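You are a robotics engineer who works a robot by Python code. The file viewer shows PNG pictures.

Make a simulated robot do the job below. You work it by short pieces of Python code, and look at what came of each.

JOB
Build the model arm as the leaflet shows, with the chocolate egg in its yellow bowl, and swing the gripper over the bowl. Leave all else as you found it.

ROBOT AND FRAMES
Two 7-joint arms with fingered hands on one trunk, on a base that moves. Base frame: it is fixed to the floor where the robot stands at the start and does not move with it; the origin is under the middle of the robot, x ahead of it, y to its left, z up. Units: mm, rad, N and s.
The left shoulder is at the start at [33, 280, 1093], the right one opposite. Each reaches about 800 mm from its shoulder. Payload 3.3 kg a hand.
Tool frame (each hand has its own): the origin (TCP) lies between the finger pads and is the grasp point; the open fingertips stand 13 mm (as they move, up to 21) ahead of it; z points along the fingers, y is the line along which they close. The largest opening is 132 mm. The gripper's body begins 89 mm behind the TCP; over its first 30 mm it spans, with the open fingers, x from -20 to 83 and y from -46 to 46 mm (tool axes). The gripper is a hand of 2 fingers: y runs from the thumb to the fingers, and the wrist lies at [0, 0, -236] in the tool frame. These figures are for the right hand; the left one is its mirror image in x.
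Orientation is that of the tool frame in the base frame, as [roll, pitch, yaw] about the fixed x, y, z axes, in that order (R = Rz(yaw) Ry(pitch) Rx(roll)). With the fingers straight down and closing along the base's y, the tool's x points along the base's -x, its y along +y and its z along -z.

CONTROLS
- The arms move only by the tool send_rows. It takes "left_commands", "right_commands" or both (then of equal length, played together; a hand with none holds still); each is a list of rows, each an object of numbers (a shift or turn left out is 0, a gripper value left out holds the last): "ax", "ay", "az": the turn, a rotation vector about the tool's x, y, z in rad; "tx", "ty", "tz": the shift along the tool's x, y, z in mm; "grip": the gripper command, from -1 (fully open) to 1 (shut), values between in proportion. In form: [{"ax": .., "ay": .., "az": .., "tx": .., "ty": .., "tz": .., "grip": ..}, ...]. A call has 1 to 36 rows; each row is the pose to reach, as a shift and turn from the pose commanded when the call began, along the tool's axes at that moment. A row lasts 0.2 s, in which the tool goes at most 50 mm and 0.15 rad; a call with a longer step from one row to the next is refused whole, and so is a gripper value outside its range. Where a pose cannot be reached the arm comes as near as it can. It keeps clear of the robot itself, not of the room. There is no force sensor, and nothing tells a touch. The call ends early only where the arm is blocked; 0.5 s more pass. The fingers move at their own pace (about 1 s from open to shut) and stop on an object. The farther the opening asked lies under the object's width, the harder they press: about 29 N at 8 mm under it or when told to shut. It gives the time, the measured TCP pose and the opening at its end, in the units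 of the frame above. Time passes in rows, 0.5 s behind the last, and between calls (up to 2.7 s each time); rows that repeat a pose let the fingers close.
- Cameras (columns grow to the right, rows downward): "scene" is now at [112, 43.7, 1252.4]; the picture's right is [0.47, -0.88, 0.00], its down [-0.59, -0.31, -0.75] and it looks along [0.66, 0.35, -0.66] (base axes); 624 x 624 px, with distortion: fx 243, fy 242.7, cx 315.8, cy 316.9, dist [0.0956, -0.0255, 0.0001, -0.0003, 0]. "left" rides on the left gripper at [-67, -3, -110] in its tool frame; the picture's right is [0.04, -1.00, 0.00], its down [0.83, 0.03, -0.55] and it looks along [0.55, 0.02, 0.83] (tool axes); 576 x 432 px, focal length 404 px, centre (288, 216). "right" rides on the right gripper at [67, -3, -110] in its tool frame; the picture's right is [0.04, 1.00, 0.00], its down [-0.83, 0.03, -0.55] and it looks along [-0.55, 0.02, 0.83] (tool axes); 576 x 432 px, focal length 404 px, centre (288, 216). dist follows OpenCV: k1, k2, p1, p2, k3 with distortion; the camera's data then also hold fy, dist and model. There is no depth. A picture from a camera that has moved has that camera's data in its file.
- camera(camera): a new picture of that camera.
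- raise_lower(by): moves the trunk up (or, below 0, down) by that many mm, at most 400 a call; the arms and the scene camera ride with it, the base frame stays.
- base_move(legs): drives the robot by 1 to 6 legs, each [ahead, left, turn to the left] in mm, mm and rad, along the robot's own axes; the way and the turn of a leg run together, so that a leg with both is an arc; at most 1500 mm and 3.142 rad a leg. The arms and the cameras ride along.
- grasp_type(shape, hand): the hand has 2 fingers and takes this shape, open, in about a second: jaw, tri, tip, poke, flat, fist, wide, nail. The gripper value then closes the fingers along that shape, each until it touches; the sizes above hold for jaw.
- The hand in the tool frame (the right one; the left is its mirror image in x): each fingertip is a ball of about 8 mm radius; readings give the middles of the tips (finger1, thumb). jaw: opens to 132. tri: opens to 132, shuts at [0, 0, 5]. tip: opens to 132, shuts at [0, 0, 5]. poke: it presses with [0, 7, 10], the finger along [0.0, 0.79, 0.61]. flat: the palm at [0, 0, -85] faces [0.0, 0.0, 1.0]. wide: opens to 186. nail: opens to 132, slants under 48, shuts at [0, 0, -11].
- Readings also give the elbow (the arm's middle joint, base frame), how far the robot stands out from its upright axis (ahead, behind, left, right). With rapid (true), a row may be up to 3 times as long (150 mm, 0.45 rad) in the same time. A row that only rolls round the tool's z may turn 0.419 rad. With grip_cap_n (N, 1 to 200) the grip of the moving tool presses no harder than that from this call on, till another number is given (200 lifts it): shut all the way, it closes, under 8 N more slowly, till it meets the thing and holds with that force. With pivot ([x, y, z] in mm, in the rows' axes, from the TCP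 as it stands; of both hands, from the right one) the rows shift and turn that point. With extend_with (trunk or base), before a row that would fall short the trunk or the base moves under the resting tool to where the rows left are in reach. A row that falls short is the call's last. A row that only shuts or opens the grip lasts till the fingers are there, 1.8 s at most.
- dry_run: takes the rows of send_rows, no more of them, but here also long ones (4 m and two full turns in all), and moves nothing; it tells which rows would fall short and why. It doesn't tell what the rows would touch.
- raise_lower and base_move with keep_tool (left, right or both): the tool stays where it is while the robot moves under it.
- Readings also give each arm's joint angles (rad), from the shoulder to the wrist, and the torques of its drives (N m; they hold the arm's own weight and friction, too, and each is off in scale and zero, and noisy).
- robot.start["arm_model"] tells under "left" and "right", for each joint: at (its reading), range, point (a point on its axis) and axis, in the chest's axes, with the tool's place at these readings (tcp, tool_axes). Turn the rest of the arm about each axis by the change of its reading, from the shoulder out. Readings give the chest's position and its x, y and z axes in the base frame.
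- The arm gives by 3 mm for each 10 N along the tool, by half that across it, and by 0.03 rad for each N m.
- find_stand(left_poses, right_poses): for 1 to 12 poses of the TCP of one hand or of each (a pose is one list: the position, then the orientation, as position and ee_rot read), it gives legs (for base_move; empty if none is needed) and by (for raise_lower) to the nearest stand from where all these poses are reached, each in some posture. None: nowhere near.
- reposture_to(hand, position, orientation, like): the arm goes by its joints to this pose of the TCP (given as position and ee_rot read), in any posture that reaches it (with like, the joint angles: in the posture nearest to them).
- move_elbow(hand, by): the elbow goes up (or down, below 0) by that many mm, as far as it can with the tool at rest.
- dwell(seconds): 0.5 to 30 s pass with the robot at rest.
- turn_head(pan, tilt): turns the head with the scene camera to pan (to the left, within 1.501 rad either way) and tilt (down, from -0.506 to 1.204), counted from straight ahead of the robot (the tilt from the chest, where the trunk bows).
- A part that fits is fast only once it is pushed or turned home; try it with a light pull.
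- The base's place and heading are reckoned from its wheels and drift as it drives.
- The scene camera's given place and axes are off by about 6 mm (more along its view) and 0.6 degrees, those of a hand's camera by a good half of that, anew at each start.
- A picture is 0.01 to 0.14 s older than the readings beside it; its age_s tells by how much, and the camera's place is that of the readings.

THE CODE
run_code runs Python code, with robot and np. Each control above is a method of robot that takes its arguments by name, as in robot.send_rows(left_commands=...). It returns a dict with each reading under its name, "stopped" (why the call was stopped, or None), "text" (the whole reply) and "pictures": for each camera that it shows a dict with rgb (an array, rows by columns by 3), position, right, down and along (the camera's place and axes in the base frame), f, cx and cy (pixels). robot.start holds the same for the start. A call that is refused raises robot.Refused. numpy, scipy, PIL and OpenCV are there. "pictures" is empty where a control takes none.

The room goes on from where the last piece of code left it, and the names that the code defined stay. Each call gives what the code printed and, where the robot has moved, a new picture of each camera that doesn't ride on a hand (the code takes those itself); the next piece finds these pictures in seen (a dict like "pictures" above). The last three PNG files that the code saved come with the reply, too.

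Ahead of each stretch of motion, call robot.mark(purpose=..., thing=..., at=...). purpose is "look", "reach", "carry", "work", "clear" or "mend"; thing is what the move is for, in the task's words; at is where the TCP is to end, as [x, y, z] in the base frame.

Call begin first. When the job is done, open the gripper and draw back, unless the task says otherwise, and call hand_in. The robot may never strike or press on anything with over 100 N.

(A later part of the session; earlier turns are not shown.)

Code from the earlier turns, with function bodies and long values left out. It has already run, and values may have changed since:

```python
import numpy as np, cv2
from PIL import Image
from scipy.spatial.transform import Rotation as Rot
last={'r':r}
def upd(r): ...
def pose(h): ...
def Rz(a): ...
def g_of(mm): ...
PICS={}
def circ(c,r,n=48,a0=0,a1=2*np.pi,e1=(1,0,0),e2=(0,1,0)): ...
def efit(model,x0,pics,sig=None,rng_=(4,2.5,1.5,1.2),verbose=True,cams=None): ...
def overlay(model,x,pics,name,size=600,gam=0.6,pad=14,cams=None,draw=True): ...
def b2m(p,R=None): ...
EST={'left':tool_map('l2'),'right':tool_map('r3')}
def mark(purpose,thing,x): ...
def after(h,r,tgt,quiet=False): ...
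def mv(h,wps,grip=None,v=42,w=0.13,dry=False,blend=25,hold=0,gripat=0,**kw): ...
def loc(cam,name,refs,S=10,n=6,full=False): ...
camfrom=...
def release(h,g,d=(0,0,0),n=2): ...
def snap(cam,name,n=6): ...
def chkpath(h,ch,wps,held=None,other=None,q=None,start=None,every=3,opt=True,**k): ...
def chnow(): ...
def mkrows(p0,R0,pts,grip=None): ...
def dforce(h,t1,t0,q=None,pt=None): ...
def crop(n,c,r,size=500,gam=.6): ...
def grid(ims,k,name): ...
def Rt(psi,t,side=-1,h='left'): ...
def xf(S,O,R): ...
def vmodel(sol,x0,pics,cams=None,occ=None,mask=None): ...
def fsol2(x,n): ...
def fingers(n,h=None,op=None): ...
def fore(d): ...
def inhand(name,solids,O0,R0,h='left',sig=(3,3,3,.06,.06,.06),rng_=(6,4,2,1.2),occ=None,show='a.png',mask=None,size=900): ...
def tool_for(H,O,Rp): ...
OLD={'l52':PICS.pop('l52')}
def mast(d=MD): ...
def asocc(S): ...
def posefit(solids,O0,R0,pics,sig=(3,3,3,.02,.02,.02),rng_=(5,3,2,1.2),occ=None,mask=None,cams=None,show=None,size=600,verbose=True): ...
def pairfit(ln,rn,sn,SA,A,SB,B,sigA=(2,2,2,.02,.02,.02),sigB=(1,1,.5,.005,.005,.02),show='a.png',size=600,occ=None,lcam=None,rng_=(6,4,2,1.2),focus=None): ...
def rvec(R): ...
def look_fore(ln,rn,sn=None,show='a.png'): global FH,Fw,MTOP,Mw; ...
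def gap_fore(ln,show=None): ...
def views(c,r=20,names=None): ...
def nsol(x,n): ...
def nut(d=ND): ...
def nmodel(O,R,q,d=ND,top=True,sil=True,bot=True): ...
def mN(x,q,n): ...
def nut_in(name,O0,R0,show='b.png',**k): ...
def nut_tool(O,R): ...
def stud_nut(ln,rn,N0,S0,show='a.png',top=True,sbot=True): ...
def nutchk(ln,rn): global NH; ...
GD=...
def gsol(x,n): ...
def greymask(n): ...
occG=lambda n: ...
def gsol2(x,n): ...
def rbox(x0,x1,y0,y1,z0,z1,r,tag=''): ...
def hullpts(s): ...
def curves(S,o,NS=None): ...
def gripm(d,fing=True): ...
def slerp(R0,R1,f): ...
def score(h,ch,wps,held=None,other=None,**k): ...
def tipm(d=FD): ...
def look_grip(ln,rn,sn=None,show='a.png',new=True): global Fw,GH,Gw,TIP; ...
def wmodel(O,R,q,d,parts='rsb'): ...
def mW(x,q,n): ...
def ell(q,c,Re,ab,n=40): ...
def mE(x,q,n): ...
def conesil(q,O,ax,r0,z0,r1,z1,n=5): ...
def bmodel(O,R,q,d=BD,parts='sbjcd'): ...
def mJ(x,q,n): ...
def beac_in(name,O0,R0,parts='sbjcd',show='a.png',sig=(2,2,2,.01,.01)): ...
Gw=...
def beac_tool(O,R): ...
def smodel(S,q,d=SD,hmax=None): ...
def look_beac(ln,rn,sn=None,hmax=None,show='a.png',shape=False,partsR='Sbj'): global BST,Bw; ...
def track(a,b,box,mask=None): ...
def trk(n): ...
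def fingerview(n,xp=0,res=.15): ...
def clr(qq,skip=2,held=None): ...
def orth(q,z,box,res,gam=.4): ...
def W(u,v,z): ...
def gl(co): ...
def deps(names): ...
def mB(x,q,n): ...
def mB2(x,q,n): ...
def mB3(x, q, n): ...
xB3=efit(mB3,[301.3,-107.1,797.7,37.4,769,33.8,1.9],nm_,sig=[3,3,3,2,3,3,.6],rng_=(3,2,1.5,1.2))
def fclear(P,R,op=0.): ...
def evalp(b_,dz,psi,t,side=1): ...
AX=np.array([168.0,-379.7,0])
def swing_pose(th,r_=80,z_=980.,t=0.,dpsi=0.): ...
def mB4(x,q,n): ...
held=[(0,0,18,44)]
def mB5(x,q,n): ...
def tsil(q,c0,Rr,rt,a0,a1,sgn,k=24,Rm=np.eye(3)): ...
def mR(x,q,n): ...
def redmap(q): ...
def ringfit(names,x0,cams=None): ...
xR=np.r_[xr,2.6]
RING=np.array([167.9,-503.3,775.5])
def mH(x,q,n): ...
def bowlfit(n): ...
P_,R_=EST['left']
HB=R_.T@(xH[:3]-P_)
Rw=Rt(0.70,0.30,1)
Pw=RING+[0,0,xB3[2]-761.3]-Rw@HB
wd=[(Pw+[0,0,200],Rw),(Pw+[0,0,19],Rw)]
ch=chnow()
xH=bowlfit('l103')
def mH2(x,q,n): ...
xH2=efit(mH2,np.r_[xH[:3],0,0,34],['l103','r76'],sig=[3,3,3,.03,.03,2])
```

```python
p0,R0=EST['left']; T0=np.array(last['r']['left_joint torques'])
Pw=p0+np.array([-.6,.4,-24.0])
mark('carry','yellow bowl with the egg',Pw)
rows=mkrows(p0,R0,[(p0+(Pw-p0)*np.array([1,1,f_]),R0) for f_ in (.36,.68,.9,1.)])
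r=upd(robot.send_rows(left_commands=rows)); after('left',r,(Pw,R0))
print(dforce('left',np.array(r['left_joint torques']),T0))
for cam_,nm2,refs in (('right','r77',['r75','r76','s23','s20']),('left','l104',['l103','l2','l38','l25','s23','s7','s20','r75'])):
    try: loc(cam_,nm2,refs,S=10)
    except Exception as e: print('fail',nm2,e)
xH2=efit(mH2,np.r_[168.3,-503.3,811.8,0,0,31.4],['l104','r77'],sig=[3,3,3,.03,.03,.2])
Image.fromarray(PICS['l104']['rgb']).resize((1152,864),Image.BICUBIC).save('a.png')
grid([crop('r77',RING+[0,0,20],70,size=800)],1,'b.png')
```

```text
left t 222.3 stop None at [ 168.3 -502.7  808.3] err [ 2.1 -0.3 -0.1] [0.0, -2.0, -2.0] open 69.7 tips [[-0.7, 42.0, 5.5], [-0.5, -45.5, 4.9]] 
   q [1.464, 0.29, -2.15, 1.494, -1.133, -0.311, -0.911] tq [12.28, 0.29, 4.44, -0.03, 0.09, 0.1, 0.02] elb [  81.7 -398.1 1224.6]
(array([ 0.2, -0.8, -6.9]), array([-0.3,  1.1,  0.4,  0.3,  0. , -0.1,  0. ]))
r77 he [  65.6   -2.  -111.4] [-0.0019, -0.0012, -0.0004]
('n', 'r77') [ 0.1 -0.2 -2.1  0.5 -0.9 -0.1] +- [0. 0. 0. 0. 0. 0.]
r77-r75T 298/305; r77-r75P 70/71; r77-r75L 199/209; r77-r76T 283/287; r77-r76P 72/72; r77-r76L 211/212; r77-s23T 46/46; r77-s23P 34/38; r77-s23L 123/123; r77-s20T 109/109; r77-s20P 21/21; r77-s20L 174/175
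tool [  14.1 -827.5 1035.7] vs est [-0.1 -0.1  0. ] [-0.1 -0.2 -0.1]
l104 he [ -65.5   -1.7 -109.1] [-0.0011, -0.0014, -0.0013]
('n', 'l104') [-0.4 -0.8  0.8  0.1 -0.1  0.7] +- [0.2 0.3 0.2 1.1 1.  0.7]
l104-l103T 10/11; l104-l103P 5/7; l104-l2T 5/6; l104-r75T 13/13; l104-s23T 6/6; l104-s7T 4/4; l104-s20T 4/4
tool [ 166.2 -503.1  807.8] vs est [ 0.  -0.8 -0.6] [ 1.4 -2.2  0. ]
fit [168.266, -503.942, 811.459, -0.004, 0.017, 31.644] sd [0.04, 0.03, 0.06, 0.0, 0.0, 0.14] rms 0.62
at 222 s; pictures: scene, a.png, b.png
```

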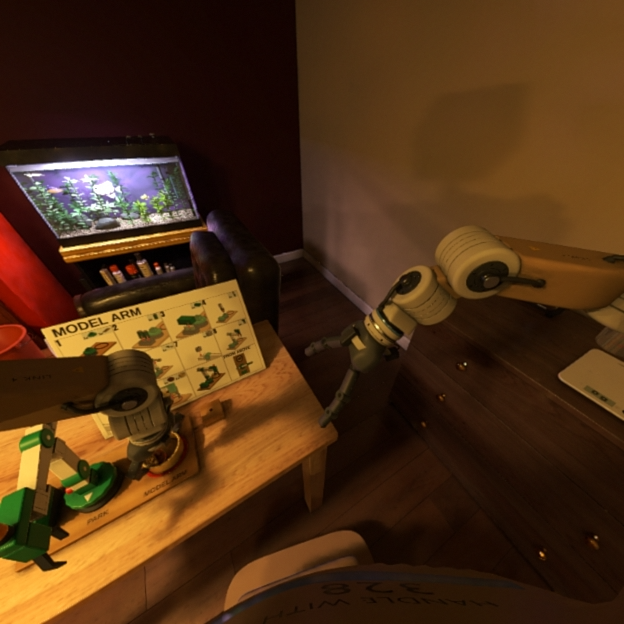

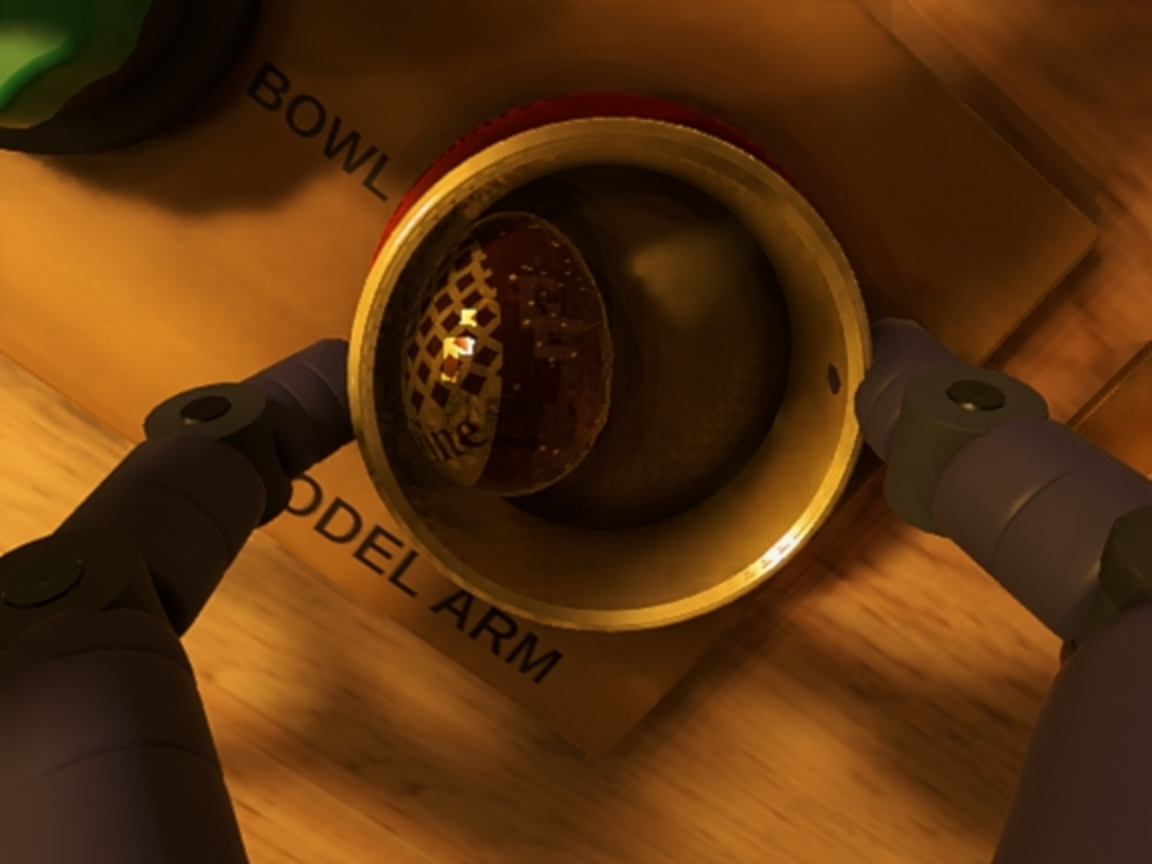

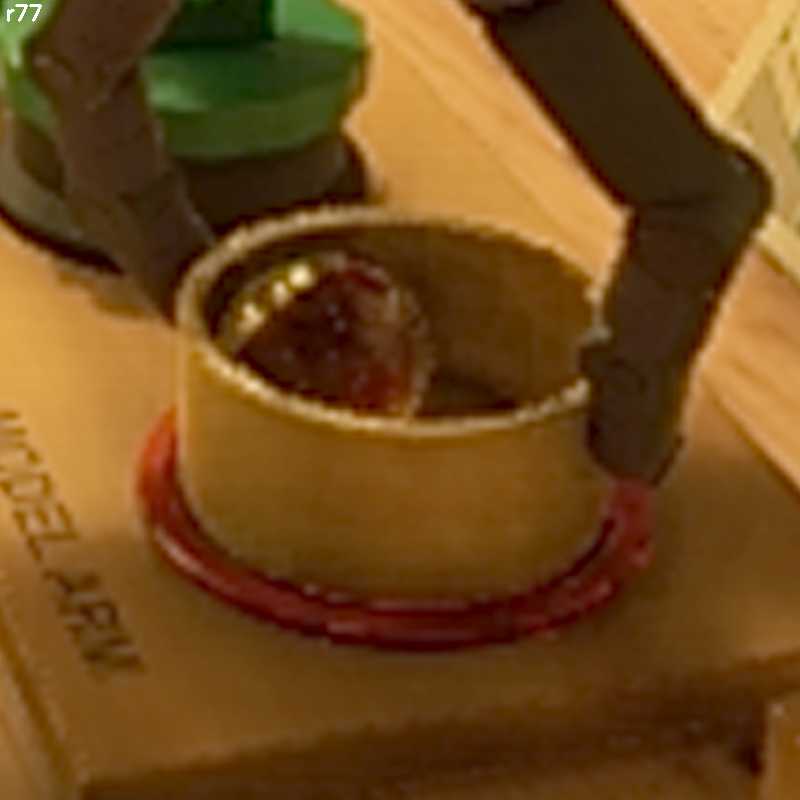

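```python
p0,R0=EST['left']
sw0=swing_pose(0.015,t=-.3)
mid=[(p0+[0,0,45],R0),(p0+[-12,-8,135],Rt(.6,.2,1)),(np.array([128,-468,1050.]),Rt(.3,-.1,1)),(sw0[0]+[2,0,58],sw0[1]),sw0]
ch=chnow(); _=chkpath('left',ch,mid,every=1,v=40)
print(mv('left',mid,v=40,grip=g_of(52),gripat=.45,dry=True))
print(GD, Gw)
```

```text
12 rows
0 e 0 m 0.30 [1.51, 0.31, -2.13, 1.54, -1.17, -0.29, -0.89] [166.0, -503.0, 828.0] elb [86.0, -398.0, 1234.0] clr 52 18
1 e 0 m 0.27 [1.63, 0.33, -2.14, 1.66, -1.2, -0.22, -0.85] [164.0, -505.0, 867.0] elb [88.0, -391.0, 1268.0] clr 61 11
2 e 0 m 0.28 [1.76, 0.37, -2.15, 1.76, -1.19, -0.11, -0.85] [159.0, -508.0, 906.0] elb [86.0, -381.0, 1305.0] clr 60 13
3 e 0 m 0.29 [1.88, 0.41, -2.16, 1.85, -1.18, -0.0, -0.88] [153.0, -508.0, 944.0] elb [80.0, -367.0, 1338.0] clr 64 13
4 e 0 m 0.31 [1.99, 0.5, -2.16, 1.89, -1.16, 0.14, -1.03] [146.0, -498.0, 977.0] elb [70.0, -337.0, 1362.0] clr 62 13
5 e 0 m 0.30 [2.09, 0.58, -2.17, 1.9, -1.17, 0.29, -1.2] [138.0, -485.0, 1009.0] elb [57.0, -312.0, 1381.0] clr 64 15
6 e 0 m 0.28 [2.18, 0.64, -2.19, 1.88, -1.19, 0.45, -1.37] [130.0, -471.0, 1039.0] elb [44.0, -293.0, 1397.0] clr 71 17
7 e 0 m 0.26 [2.24, 0.69, -2.26, 1.86, -1.21, 0.55, -1.56] [118.0, -445.0, 1048.0] elb [34.0, -276.0, 1402.0] clr 57 17
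8 e 0 m 0.21 [2.25, 0.75, -2.32, 1.86, -1.25, 0.61, -1.77] [105.0, -413.0, 1045.0] elb [28.0, -259.0, 1397.0] clr 38 17
9 e 0 m 0.16 [2.24, 0.79, -2.36, 1.82, -1.31, 0.64, -1.98] [93.0, -386.0, 1037.0] elb [28.0, -250.0, 1389.0] clr 28 17
10 e 0 m 0.18 [2.13, 0.83, -2.32, 1.83, -1.29, 0.55, -1.98] [90.0, -381.0, 1004.0] elb [34.0, -243.0, 1366.0] clr 0 17
11 e 0 m 0.21 [2.07, 0.83, -2.31, 1.82, -1.26, 0.5, -1.97] [89.0, -381.0, 984.0] elb [39.0, -243.0, 1353.0] clr -9 17
12 every row is in reach
True
{'pw': np.float64(9.672316789182991), 'pt': np.float64(7.80229364105212), 'pl': np.float64(19.856546587404928), 'bv': np.float64(4.328626934047416), 'bi': np.float64(1.9658696240425377), 'x0': np.float64(-13.676272369355148), 'x1': np.float64(60.30198942767117), 'bz': np.float64(19.280682738817084), 'bt': np.float64(14.144117714363652), 'bx': np.float64(28.741434499836743), 'bl': np.float64(45.70896249521842), 'ux': np.float64(44.76114158483569), 'ur': np.float64(3.4120364786375728), 'uz': np.float64(27.097680736171693), 'kx': np.float64(24.55155804609271), 'kz': np.float64(-70.50654748960832), 'tx': np.float64(19.221737048708246), 'tz': np.float64(-101.3976549941551), 'ft': np.float64(5.309451545178746), 'fw': np.float64(2.483805809188927), 'rx': np.float64(10.674058195531877), 'rr': np.float64(3.7939631500333326)} (array([  88.6, -380.6,  970.4]), array([[-1.,  0., -0.],
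       [-0., -1., -0.],
       [-0., -0.,  1.]]))
at 222 s; pictures: scene
```

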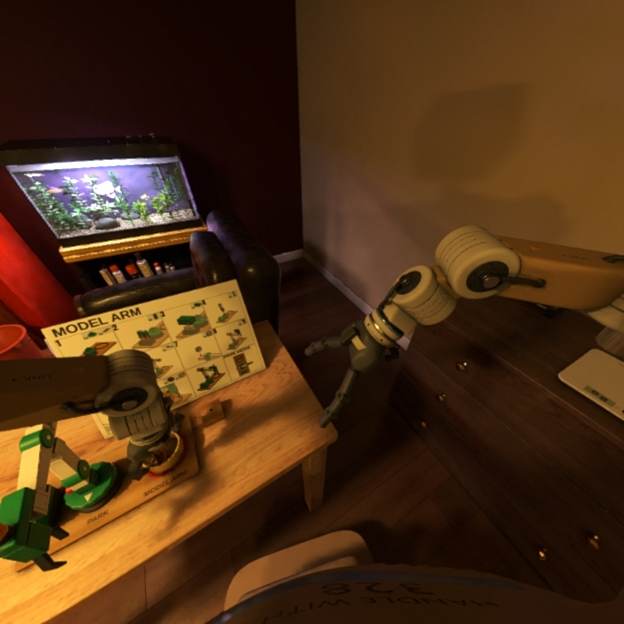

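```python
mark('clear','yellow bowl with the egg',p0+[0,0,45])
r=release('left',g_of(90),n=2)
p0,R0=EST['left']
sw0=swing_pose(0.015,r_=84,t=-.3)
mid=[(p0+[0,0,45],R0),(p0+[-12,-8,135],Rt(.6,.2,1)),(np.array([126,-466,1048.]),Rt(.3,-.1,1)),(sw0[0]+[2,0,64],sw0[1]),sw0]
ok=mv('left',mid,v=36,grip=g_of(54),gripat=.45,dry=True)
if ok and r['left_opening']>85:
    mark('reach',"model's gripper",sw0[0])
    r=mv('left',mid,v=36,grip=g_of(54),gripat=.45)
for cam_,nm2,refs in (('right','r78',['r75','r76','s23','s20']),('scene','s24',['s23','s20','s7'])):
    try: loc(cam_,nm2,refs,S=10)
    except Exception as e: print('fail',nm2,e)
pp=snap('left','l105'); OLD['l105']=PICS.pop('l105')
Image.fromarray(pp['rgb'][::-1,::-1]).resize((1152,864),Image.BICUBIC).save('a.png')
grid([crop('r78',np.array([130,-400,900.]),190,size=900)],1,'b.png')
```

```text
left t 223.6 stop None at [ 166.5 -503.2  805.2] err [ 0.3 -0.1 -2.6] [-1.0, 2.0, 1.0] open 89.7 tips [[0.1, 52.7, 5.2], [-0.1, -53.3, 5.1]] 
   q [1.463, 0.291, -2.152, 1.492, -1.129, -0.311, -0.913] tq [14.6, 0.32, 4.36, -0.28, -0.29, -0.12, -0.03] elb [  84.3 -398.7 1221.3]
13 every row is in reach
left t 226.7 stop None at [  85.1 -377.3  983.1] err [-0.3  3.6 -1.4] [-2.0, -0.0, 1.0] open 53.7 tips [[-0.5, 35.4, 5.0], [0.1, -35.6, 4.6]] 
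   q [2.073, 0.866, -2.281, 1.871, -1.285, 0.483, -1.953] tq [11.75, -2.59, 5.2, -0.76, -0.12, 0.18, 0.01] elb [  36.1 -231.  1351.3]
r78 he [  66.6   -2.4 -110.9] [0.0009, 0.0005, 0.0007]
('n', 'r78') [ 2.   0.  -1.6  2.   0.   2.8] +- [0. 0. 0. 0. 0. 0.]
r78-r75T 385/426; r78-r75P 68/72; r78-r75L 193/217; r78-r76T 301/310; r78-r76P 72/72; r78-r76L 197/212; r78-s23T 54/54; r78-s23P 37/41; r78-s23L 124/124; r78-s20T 150/150; r78-s20P 23/23; r78-s20L 177/178
tool [  14.4 -826.5 1035.7] vs est [0.3 1.  0. ] [-0.7  0.2  0.2]
('n', 's24') [ 0.3 -0.1 -1.8 -0.2  0.3  0.2] +- [0.2 0.2 0.2 0.2 0.3 0.1]
s24-s23T 359/360; s24-s23P 61/61; s24-s23L 293/306; s24-s20T 218/219; s24-s20P 29/29; s24-s20L 350/352; s24-s7T 198/198; s24-s7P 44/47; s24-s7L 345/348
l105 he [ -67.6   -2.4 -109.7] [-0.0015, -0.0004, -0.002]
at 227 s; pictures: scene, a.png, b.png
```

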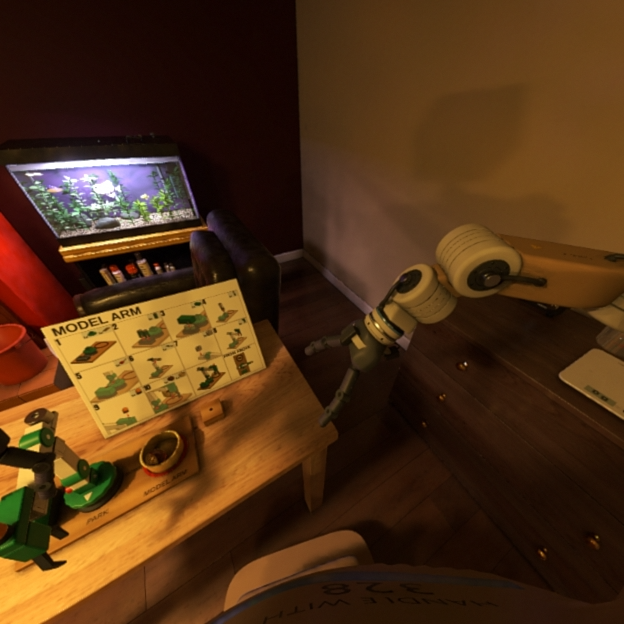

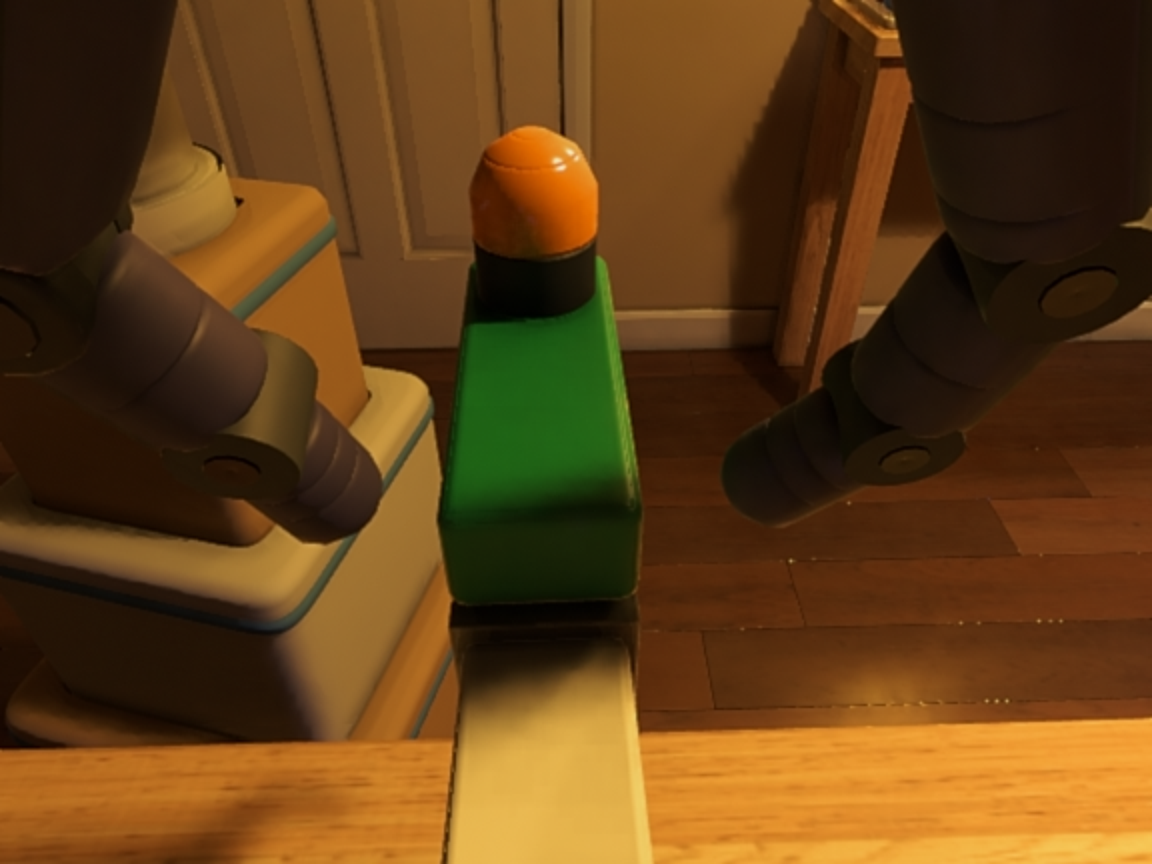

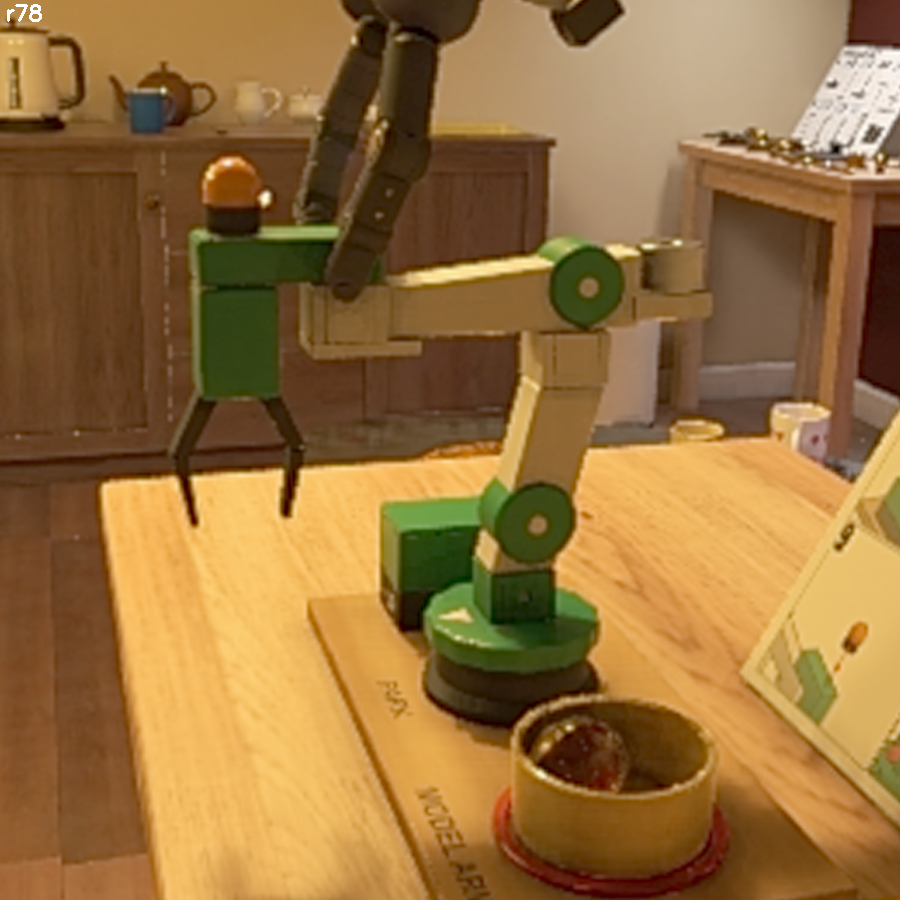

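```python
Pm,Rm_=b2m(*pose('left'))
qL=camfrom('left',Pm,Rm_,OLD['l105']['rgb'])
gs=[s_ for s_ in gripm(GD,False) if s_.get('tag') in ('bridge','body')] or gripm(GD,False)[2:4]
Og,Rg=posefit(gs,Gw[0]+[0,1.5,0],Gw[1],['l105'],sig=(3,3,3,.01,.01,.02),cams={'l105':qL},show='a.png',size=800)
print('left view',Og,np.round(Rot.from_matrix(Rg@Gw[1].T).as_rotvec(),3),'yaw',np.arctan2(-Rg[1,0],-Rg[0,0]))
Og2,Rg2=posefit(gripm(GD)[2:4]+gripm(GD)[5:],Gw[0],Gw[1],['r78','s24'],sig=(3,3,3,.01,.01,.02),show='b.png',size=700)
print('right view',Og2,np.round(Rot.from_matrix(Rg2@Gw[1].T).as_rotvec(),3))
# tool pose in the true map
Dm=Gw[1]@Rg.T
Ptrue=Gw[0]+Dm@(Pm-Og); Rtrue=Dm@Rm_
print(Ptrue,Pm,np.round(Rot.from_matrix(Rtrue@sw0[1].T).as_rotvec(),3), sw0[0])
```

```text
fit [89.514, -379.394, 970.9, -0.004, 0.013, -0.011] sd [0.12, 0.07, 0.12, 0.01, 0.0, 0.0] rms 0.7
left view [  89.5 -379.4  970.9] [-0.  0. -0.] yaw 0.018596230123040517
fit [90.273, -383.955, 970.2, 0.013, 0.014, -0.084] sd [0.1, 0.23, 0.1, 0.0, 0.0, 0.0] rms 0.82
right view [  90.3 -384.   970.2] [ 0.   0.  -0.1]
[  84.  -378.7  982.5] [  85.1 -377.3  983.1] [ 0. -0.  0.] [  85.4 -380.9  984.5]
at 227 s; pictures: a.png, b.png
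```

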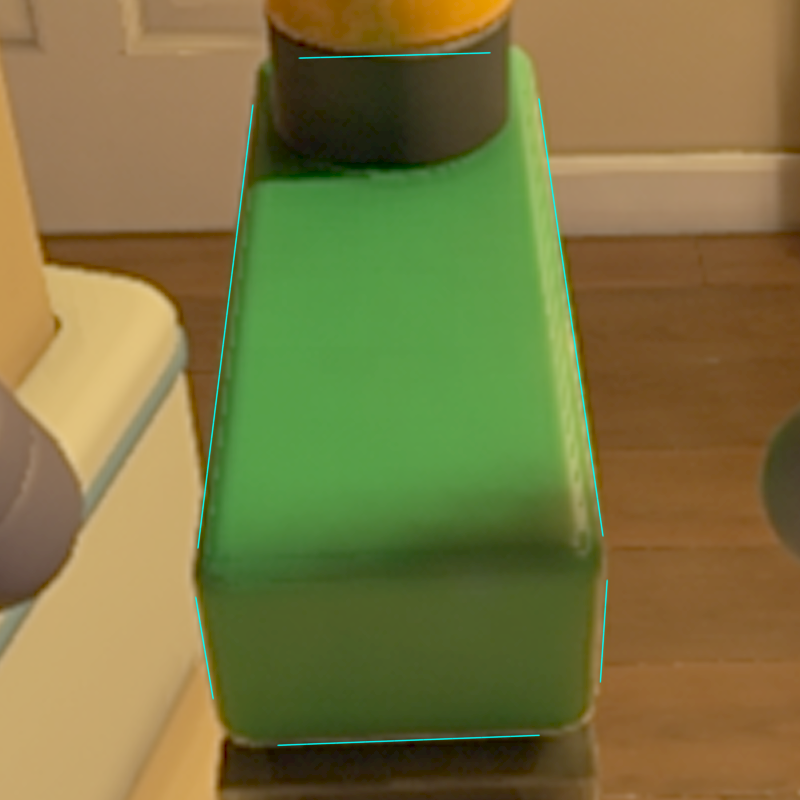

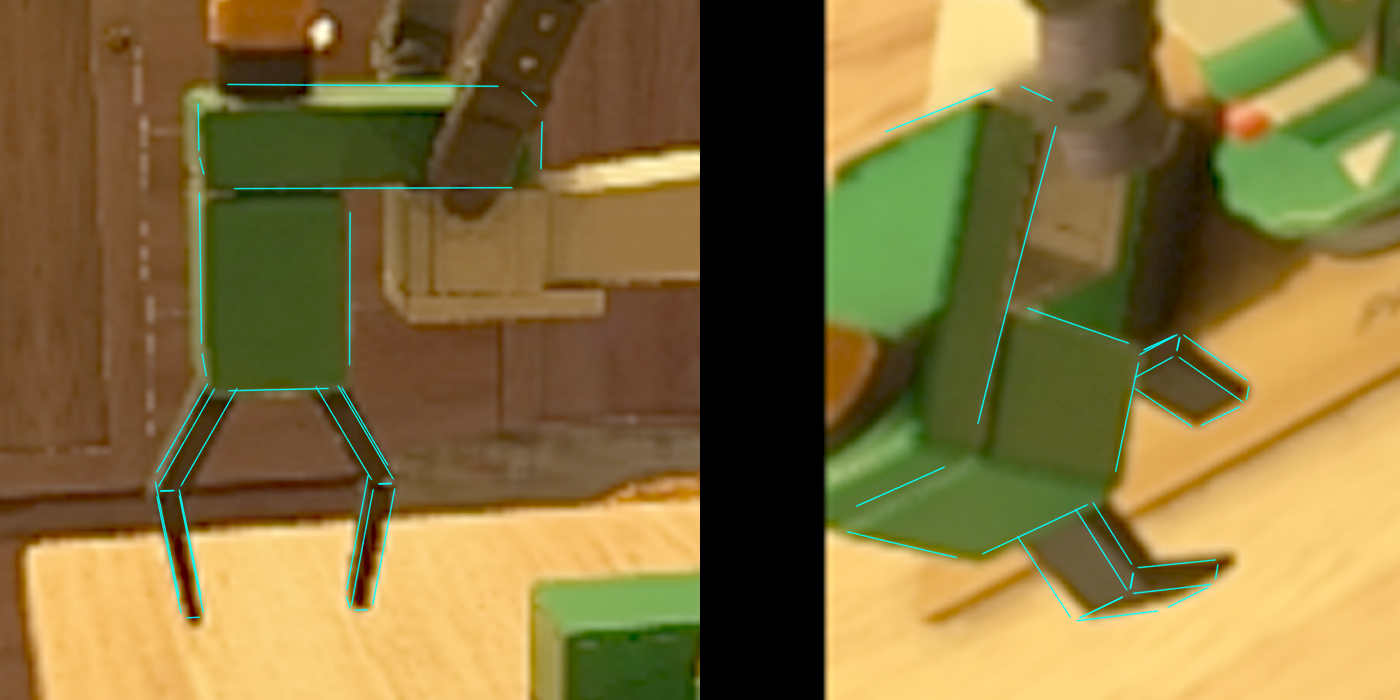

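```python
EST['left']=(Ptrue,Rm_)
p0,R0=EST['left']; T0=np.array(last['r']['left_joint torques'])
SWP=lambda th: swing_pose(th,r_=84,z_=979.5,t=-.3)
mark('work',"swing the model's gripper over the bowl",SWP(np.pi/2)[0])
ths=[.012,.012,.04,.09,.15]
rows=mkrows(p0,R0,[SWP(t_) for t_ in ths])
for row in rows: row['grip']=g_of(32)
r=upd(robot.send_rows(left_commands=rows,grip_cap_n=5)); after('left',r,SWP(ths[-1]))
print(dforce('left',np.array(r['left_joint torques']),T0))
loc('right','r79',['r78','r76','s23','s20'])
pp=snap('left','l106'); OLD['l106']=PICS.pop('l106')
Image.fromarray(pp['rgb'][::-1,::-1]).resize((1152,864),Image.BICUBIC).save('a.png')
grid([crop(n_,np.array([130,-400,900.]),170,size=800) for n_ in ('r78','r79')],2,'b.png')
print(ringfit(['r78'],np.r_[RING[:2],777.8,42.3]),ringfit(['r79'],np.r_[RING[:2],777.8,42.3]))
```

```text
left t 228.2 stop None at [  89.5 -394.1  983.9] err [ 3.2 -2.1 -0.1] [1.0, 3.0, -5.0] open 32.1 tips [[0.1, 22.3, 5.3], [-0.2, -23.7, 3.9]] 
   q [2.053, 0.86, -2.241, 1.852, -1.271, 0.499, -1.815] tq [11.57, -2.21, 4.98, -1.05, -0.06, 0.21, -0.07] elb [  36.3 -237.4 1346.1]
(array([ 0.1, -0. , -0.6]), array([-0. ,  0.4, -0.1, -0.3,  0. ,  0.1, -0.1]))
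r79 he [  66.5   -2.4 -110.9] [0.0007, 0.0004, 0.001]
('n', 'r79') [ 1.9 -0.1 -1.6  2.  -0.   2.9] +- [0. 0. 0. 0. 0. 0.]
r79-r78T 396/410; r79-r78P 79/81; r79-r78L 207/216; r79-r76T 273/282; r79-r76P 71/72; r79-r76L 206/214; r79-s23T 49/49; r79-s23P 36/39; r79-s23L 127/128; r79-s20T 144/144; r79-s20P 21/21; r79-s20L 176/177
tool [  14.5 -826.7 1035.6] vs est [ 0.1 -0.2 -0.1] [ 0.3  0.3 -0. ]
l106 he [ -66.5   -0.8 -110.5] [0.0002, -0.0012, 0.0007]
[ 168.9 -504.8  777.9   42.5] [ 168.7 -505.6  777.9   42.5]
at 228 s; pictures: scene, a.png, b.png
```

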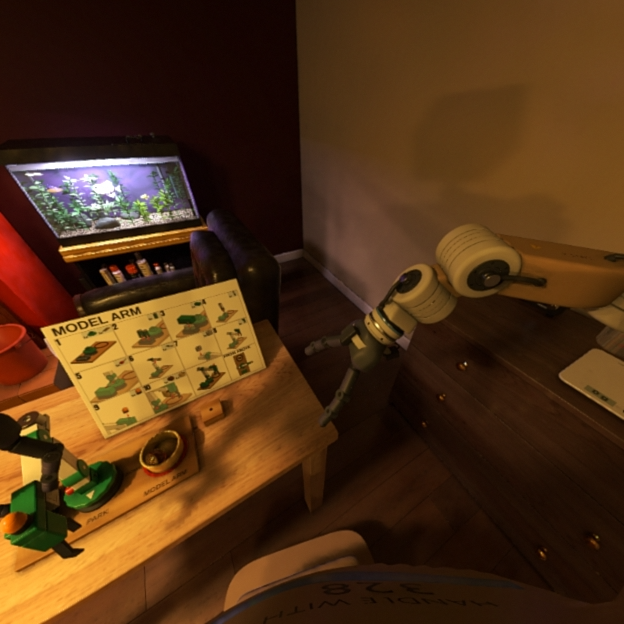

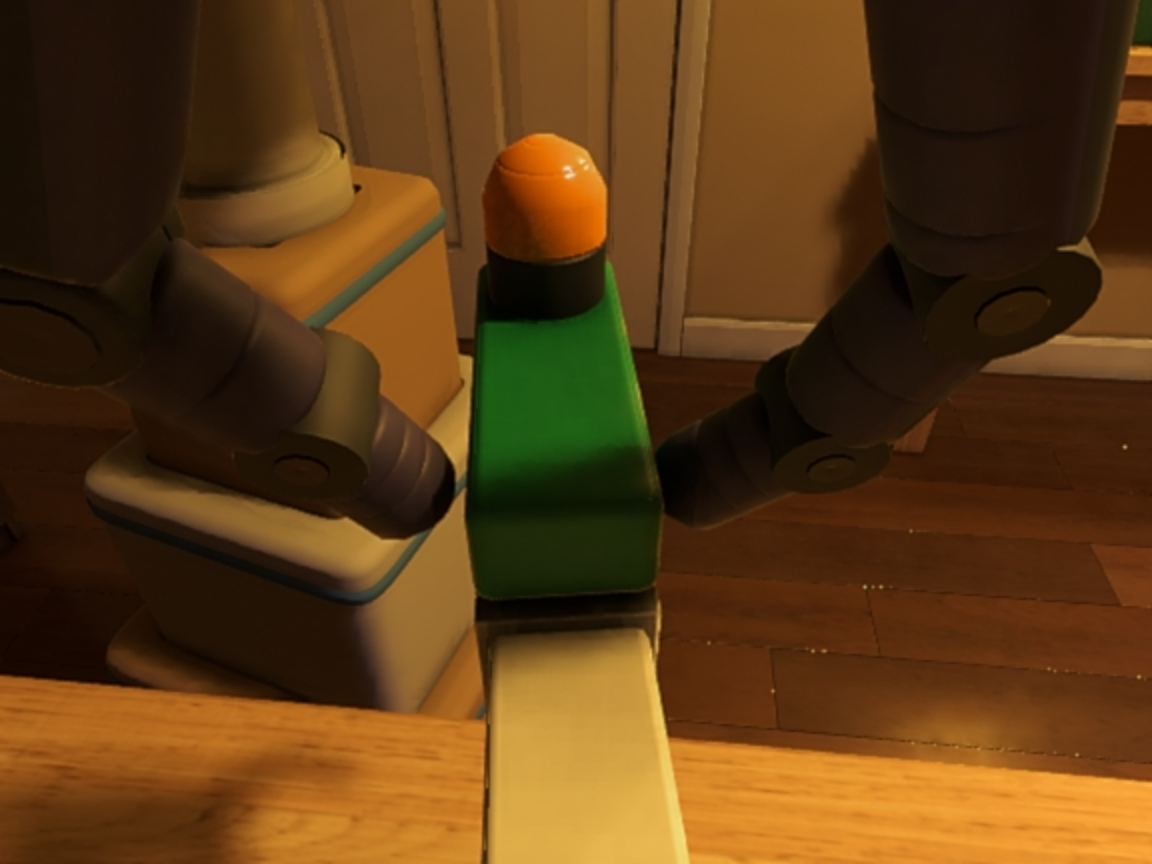

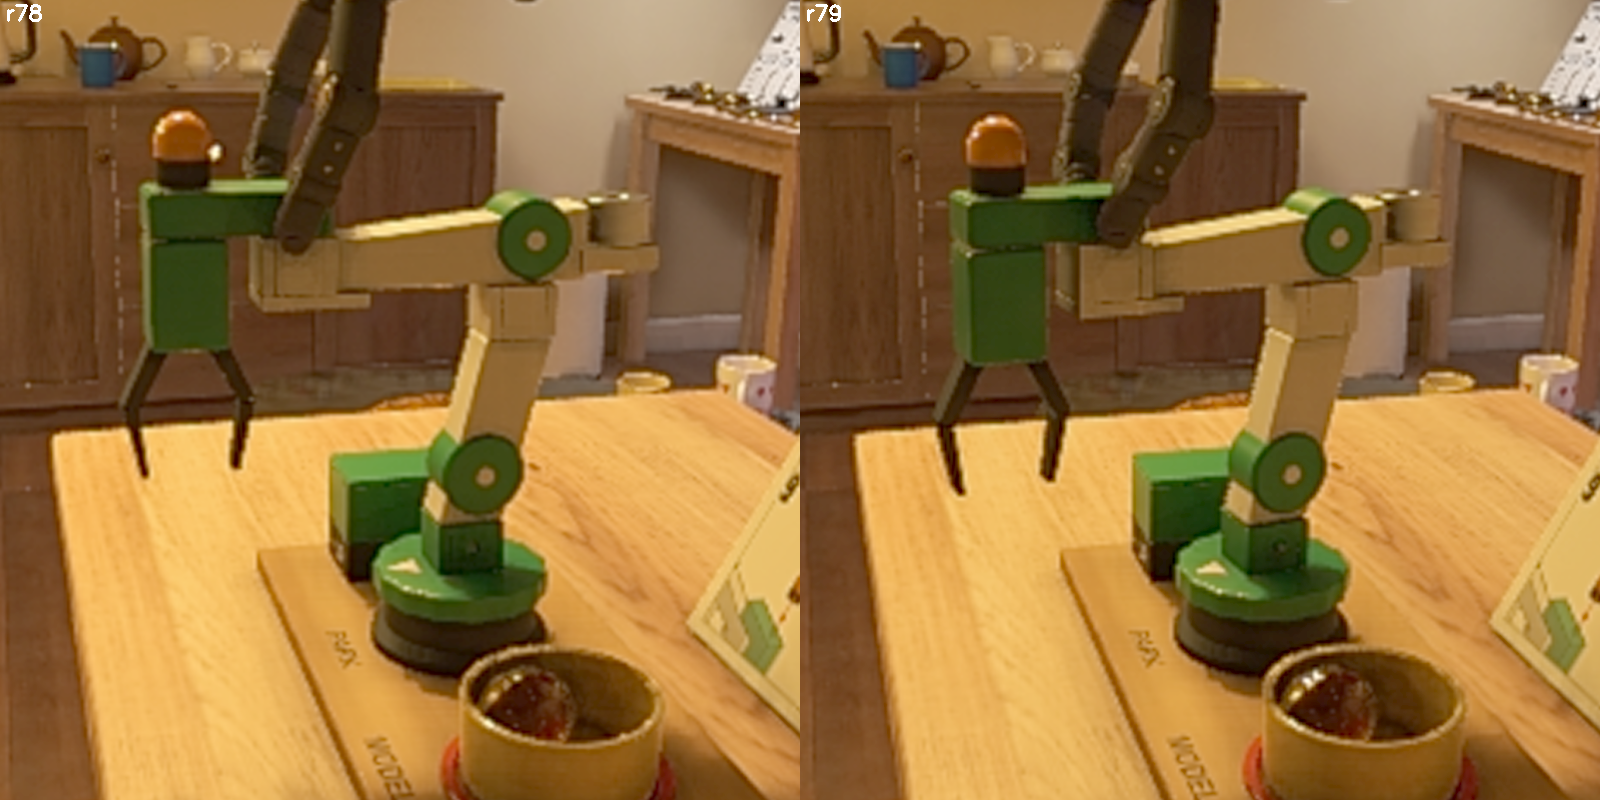

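```python
p0,R0=EST['left']; T0=np.array(last['r']['left_joint torques'])
st_=np.array([.5,.85,1,1,1,1,1,1,1,1,1,.85,.6,.35,.15]); ths=.15+np.cumsum(st_)/st_.sum()*(np.pi/2-.15)
rows=mkrows(p0,R0,[SWP(t_) for t_ in ths])
d_=robot.dry_run(left_commands=rows)['text']; print(d_[:60], np.diff(ths).max())
if 'every row is in reach' in d_:
    r=upd(robot.send_rows(left_commands=rows)); after('left',r,SWP(ths[-1]))
loc('right','r80',['r78','r76','s23','s20'])
loc('scene','s25',['s23','s24','s20','s7'])
pp=snap('left','l107'); OLD['l107']=PICS.pop('l107')
Image.fromarray(pp['rgb'][::-1,::-1]).resize((1152,864),Image.BICUBIC).save('a.png')
grid([crop(n_,np.array([168,-440,900.]),170,size=800) for n_ in ('r80','s25')],2,'b.png')
```

```text
every row is in reach
left fingertips at the last pose, as n 0.11551189648739002
left t 231.6 stop None at [ 171.9 -462.8  984.4] err [ 3.9 -0.4  0.4] [2.0, -2.0, -0.0] open 31.8 tips [[0.1, 22.3, 5.3], [0.4, -25.6, 5.7]] 
   q [1.88, 0.948, -1.976, 1.808, -1.096, 0.25, -0.403] tq [11.91, -1.34, 6.04, -0.57, 0.38, -0.07, -0.05] elb [  35.4 -222.1 1315.1]
r80 he [  66.6   -2.5 -110.9] [0.0006, 0.0003, 0.001]
('n', 'r80') [ 1.8 -0.  -1.6  1.9 -0.   2.8] +- [0. 0. 0. 0. 0. 0.]
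r80-r78T 317/330; r80-r78P 76/80; r80-r78L 208/217; r80-r76T 259/264; r80-r76P 68/72; r80-r76L 209/213; r80-s23T 52/52; r80-s23P 40/42; r80-s23L 124/124; r80-s20T 137/137; r80-s20P 30/31; r80-s20L 178/179
tool [  14.5 -826.8 1035.6] vs est [-0. -0. -0.] [ 0. -0. -0.]
('n', 's25') [-0.   0.  -2.2 -0.3 -0.4  0. ] +- [0.2 0.2 0.2 0.2 0.3 0.1]
s25-s23T 293/294; s25-s23P 50/51; s25-s23L 285/286; s25-s24T 298/298; s25-s24P 55/55; s25-s24L 352/362; s25-s20T 206/206; s25-s20P 33/33; s25-s20L 324/324; s25-s7T 197/198; s25-s7P 57/58; s25-s7L 314/317
l107 he [ -69.1   -3.2 -109.9] [0.0016, -0.001, 0.0006]
at 232 s; pictures: scene, a.png, b.png
```

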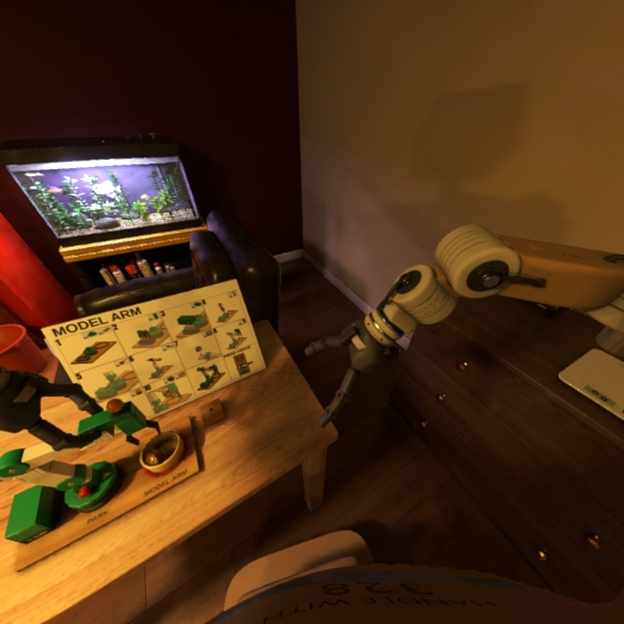

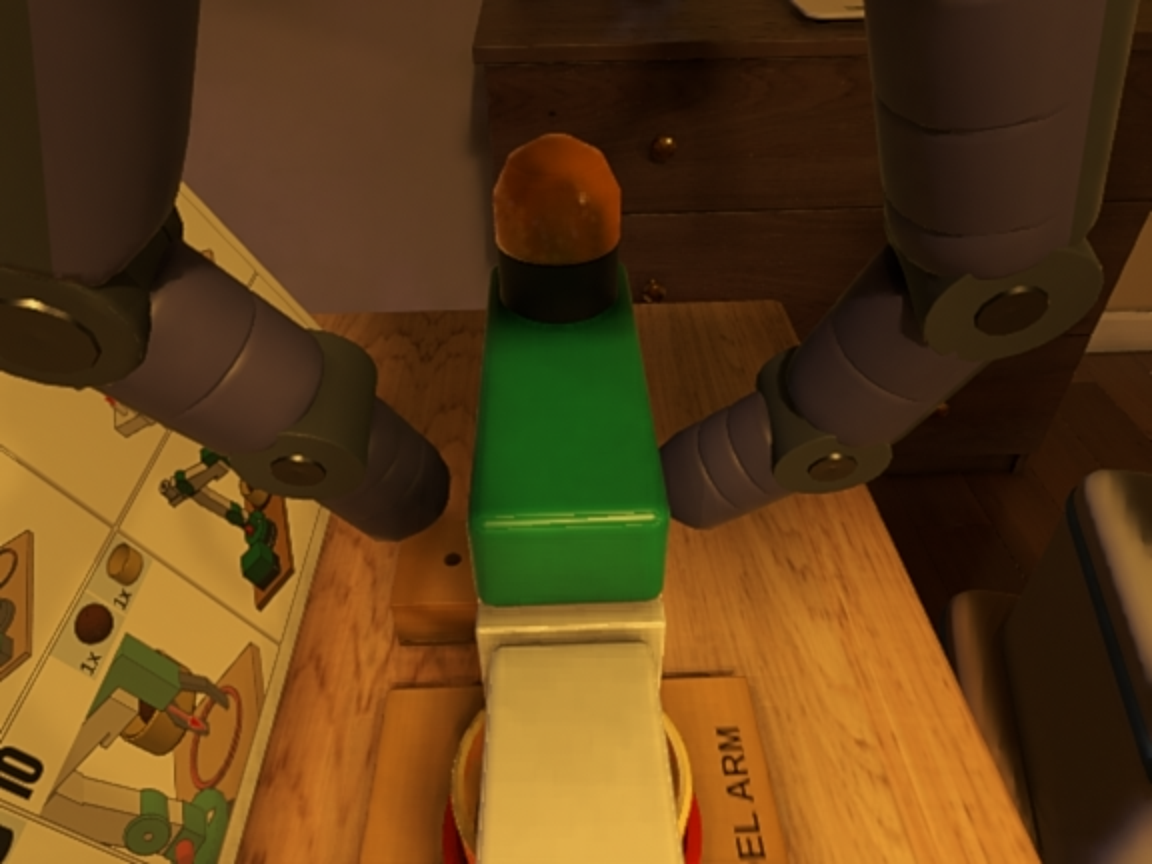

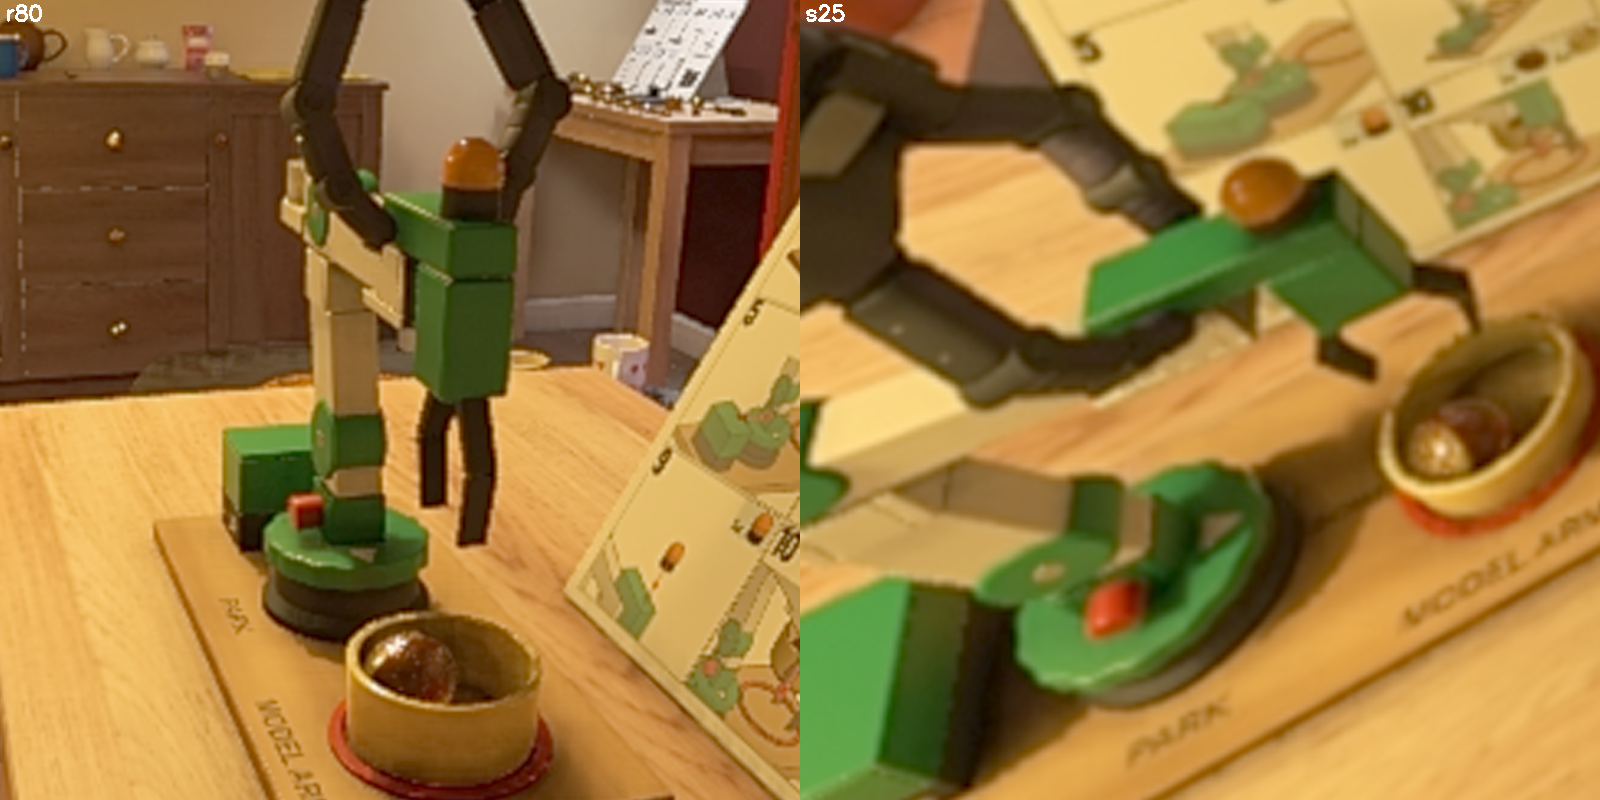

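```python
try: loc('left','l108',['l102','l103','l37','l38','s23','s25','s20','r80','r75','l2'],S=12)
except Exception as e: print('fail',e)
def gpose(th,d=(0,0,0)):
    D=Rz(th-0.012); return AX+np.array(d)+D@(Gw[0]-AX),D@Gw[1]
print('Gw yaw',np.arctan2(-Gw[1][1,0],-Gw[1][0,0]), np.arctan2(AX[1]-Gw[0][1],AX[0]-Gw[0][0]))
gs2=gripm(GD)[2:4]+gripm(GD)[5:]
for nm_ in (['r80'],['l108'],['r80','l108','s25']):
    sol_=lambda x,n: xf(gs if n[0]=='l' else gs2,*gpose(x[0],(0,x[1],x[2])))
    x_=np.array([np.pi/2,0,0])
    for rep in range(2):
        m_=vmodel(sol_,x_,nm_); x_=efit(m_,x_,nm_,sig=(.05,1,1),rng_=(3,2,1.2),verbose=rep==1)
    O_,R_=gpose(x_[0],(0,x_[1],x_[2])); print(nm_,np.degrees(x_[0]),'claw centre',O_+R_@[44.5,0,-100])
overlay(m_,x_,nm_,'a.png',size=600)
xb_=efit(lambda x,q,n:[tsil(q,x[:3],xB3[3],xB3[6],np.pi-1.3,np.pi+1.3,1),tsil(q,x[:3],xB3[3],xB3[6],-1.1,1.1,-1)],[168.2,-503.8,811.6],['r80','s25'],sig=[3,3,.5])
```

```text
l108 he [ -69.1   -3.2 -109.9] [0.0016, -0.001, 0.0006]
('n', 'l108') [-2.7 -2.6 -1.1  0.1  1.3  1.6] +- [0.1 0.1 0.1 0.2 0.2 0.1]
l108-l102T 31/31; l108-l102L 35/36; l108-l103T 16/17; l108-l37T 16/16; l108-l37L 15/16; l108-l38T 40/40; l108-l38L 11/11; l108-s23T 57/57; l108-s23P 2/4; l108-s23L 49/49; l108-s25T 61/61; l108-s25L 51/51; l108-s20T 55/55; l108-s20L 46/46; l108-r80T 23/23; l108-r80L 47/49; l108-r75T 22/23; l108-r75L 49/51; l108-l2L 8/8; l108-s25P 2/6; l108-l2T 4/4
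tool [ 169.5 -463.3  982.6] vs est [ 1.5 -1.  -1.4] [ 2.5 -2.1  0.4]
Gw yaw 0.02972254206012979 0.011772241378844476
fit [1.571, 2.684, -1.113] sd [0.0, 0.47, 0.14] rms 0.98
['r80'] 90.000520357326 claw centre [ 168.4 -500.9  869.2]
fit [1.564, -1.241, -2.514] sd [0.0, 0.1, 0.12] rms 0.97
['l108'] 89.62101208242807 claw centre [ 167.6 -504.8  867.8]
fit [1.564, 0.347, -0.552] sd [0.0, 0.05, 0.04] rms 0.82
['r80', 'l108', 's25'] 89.59384544830992 claw centre [ 167.6 -503.2  869.8]
fit [168.097, -503.557, 811.242] sd [0.3, 0.51, 0.32] rms 0.59
at 232 s; pictures: a.png
```

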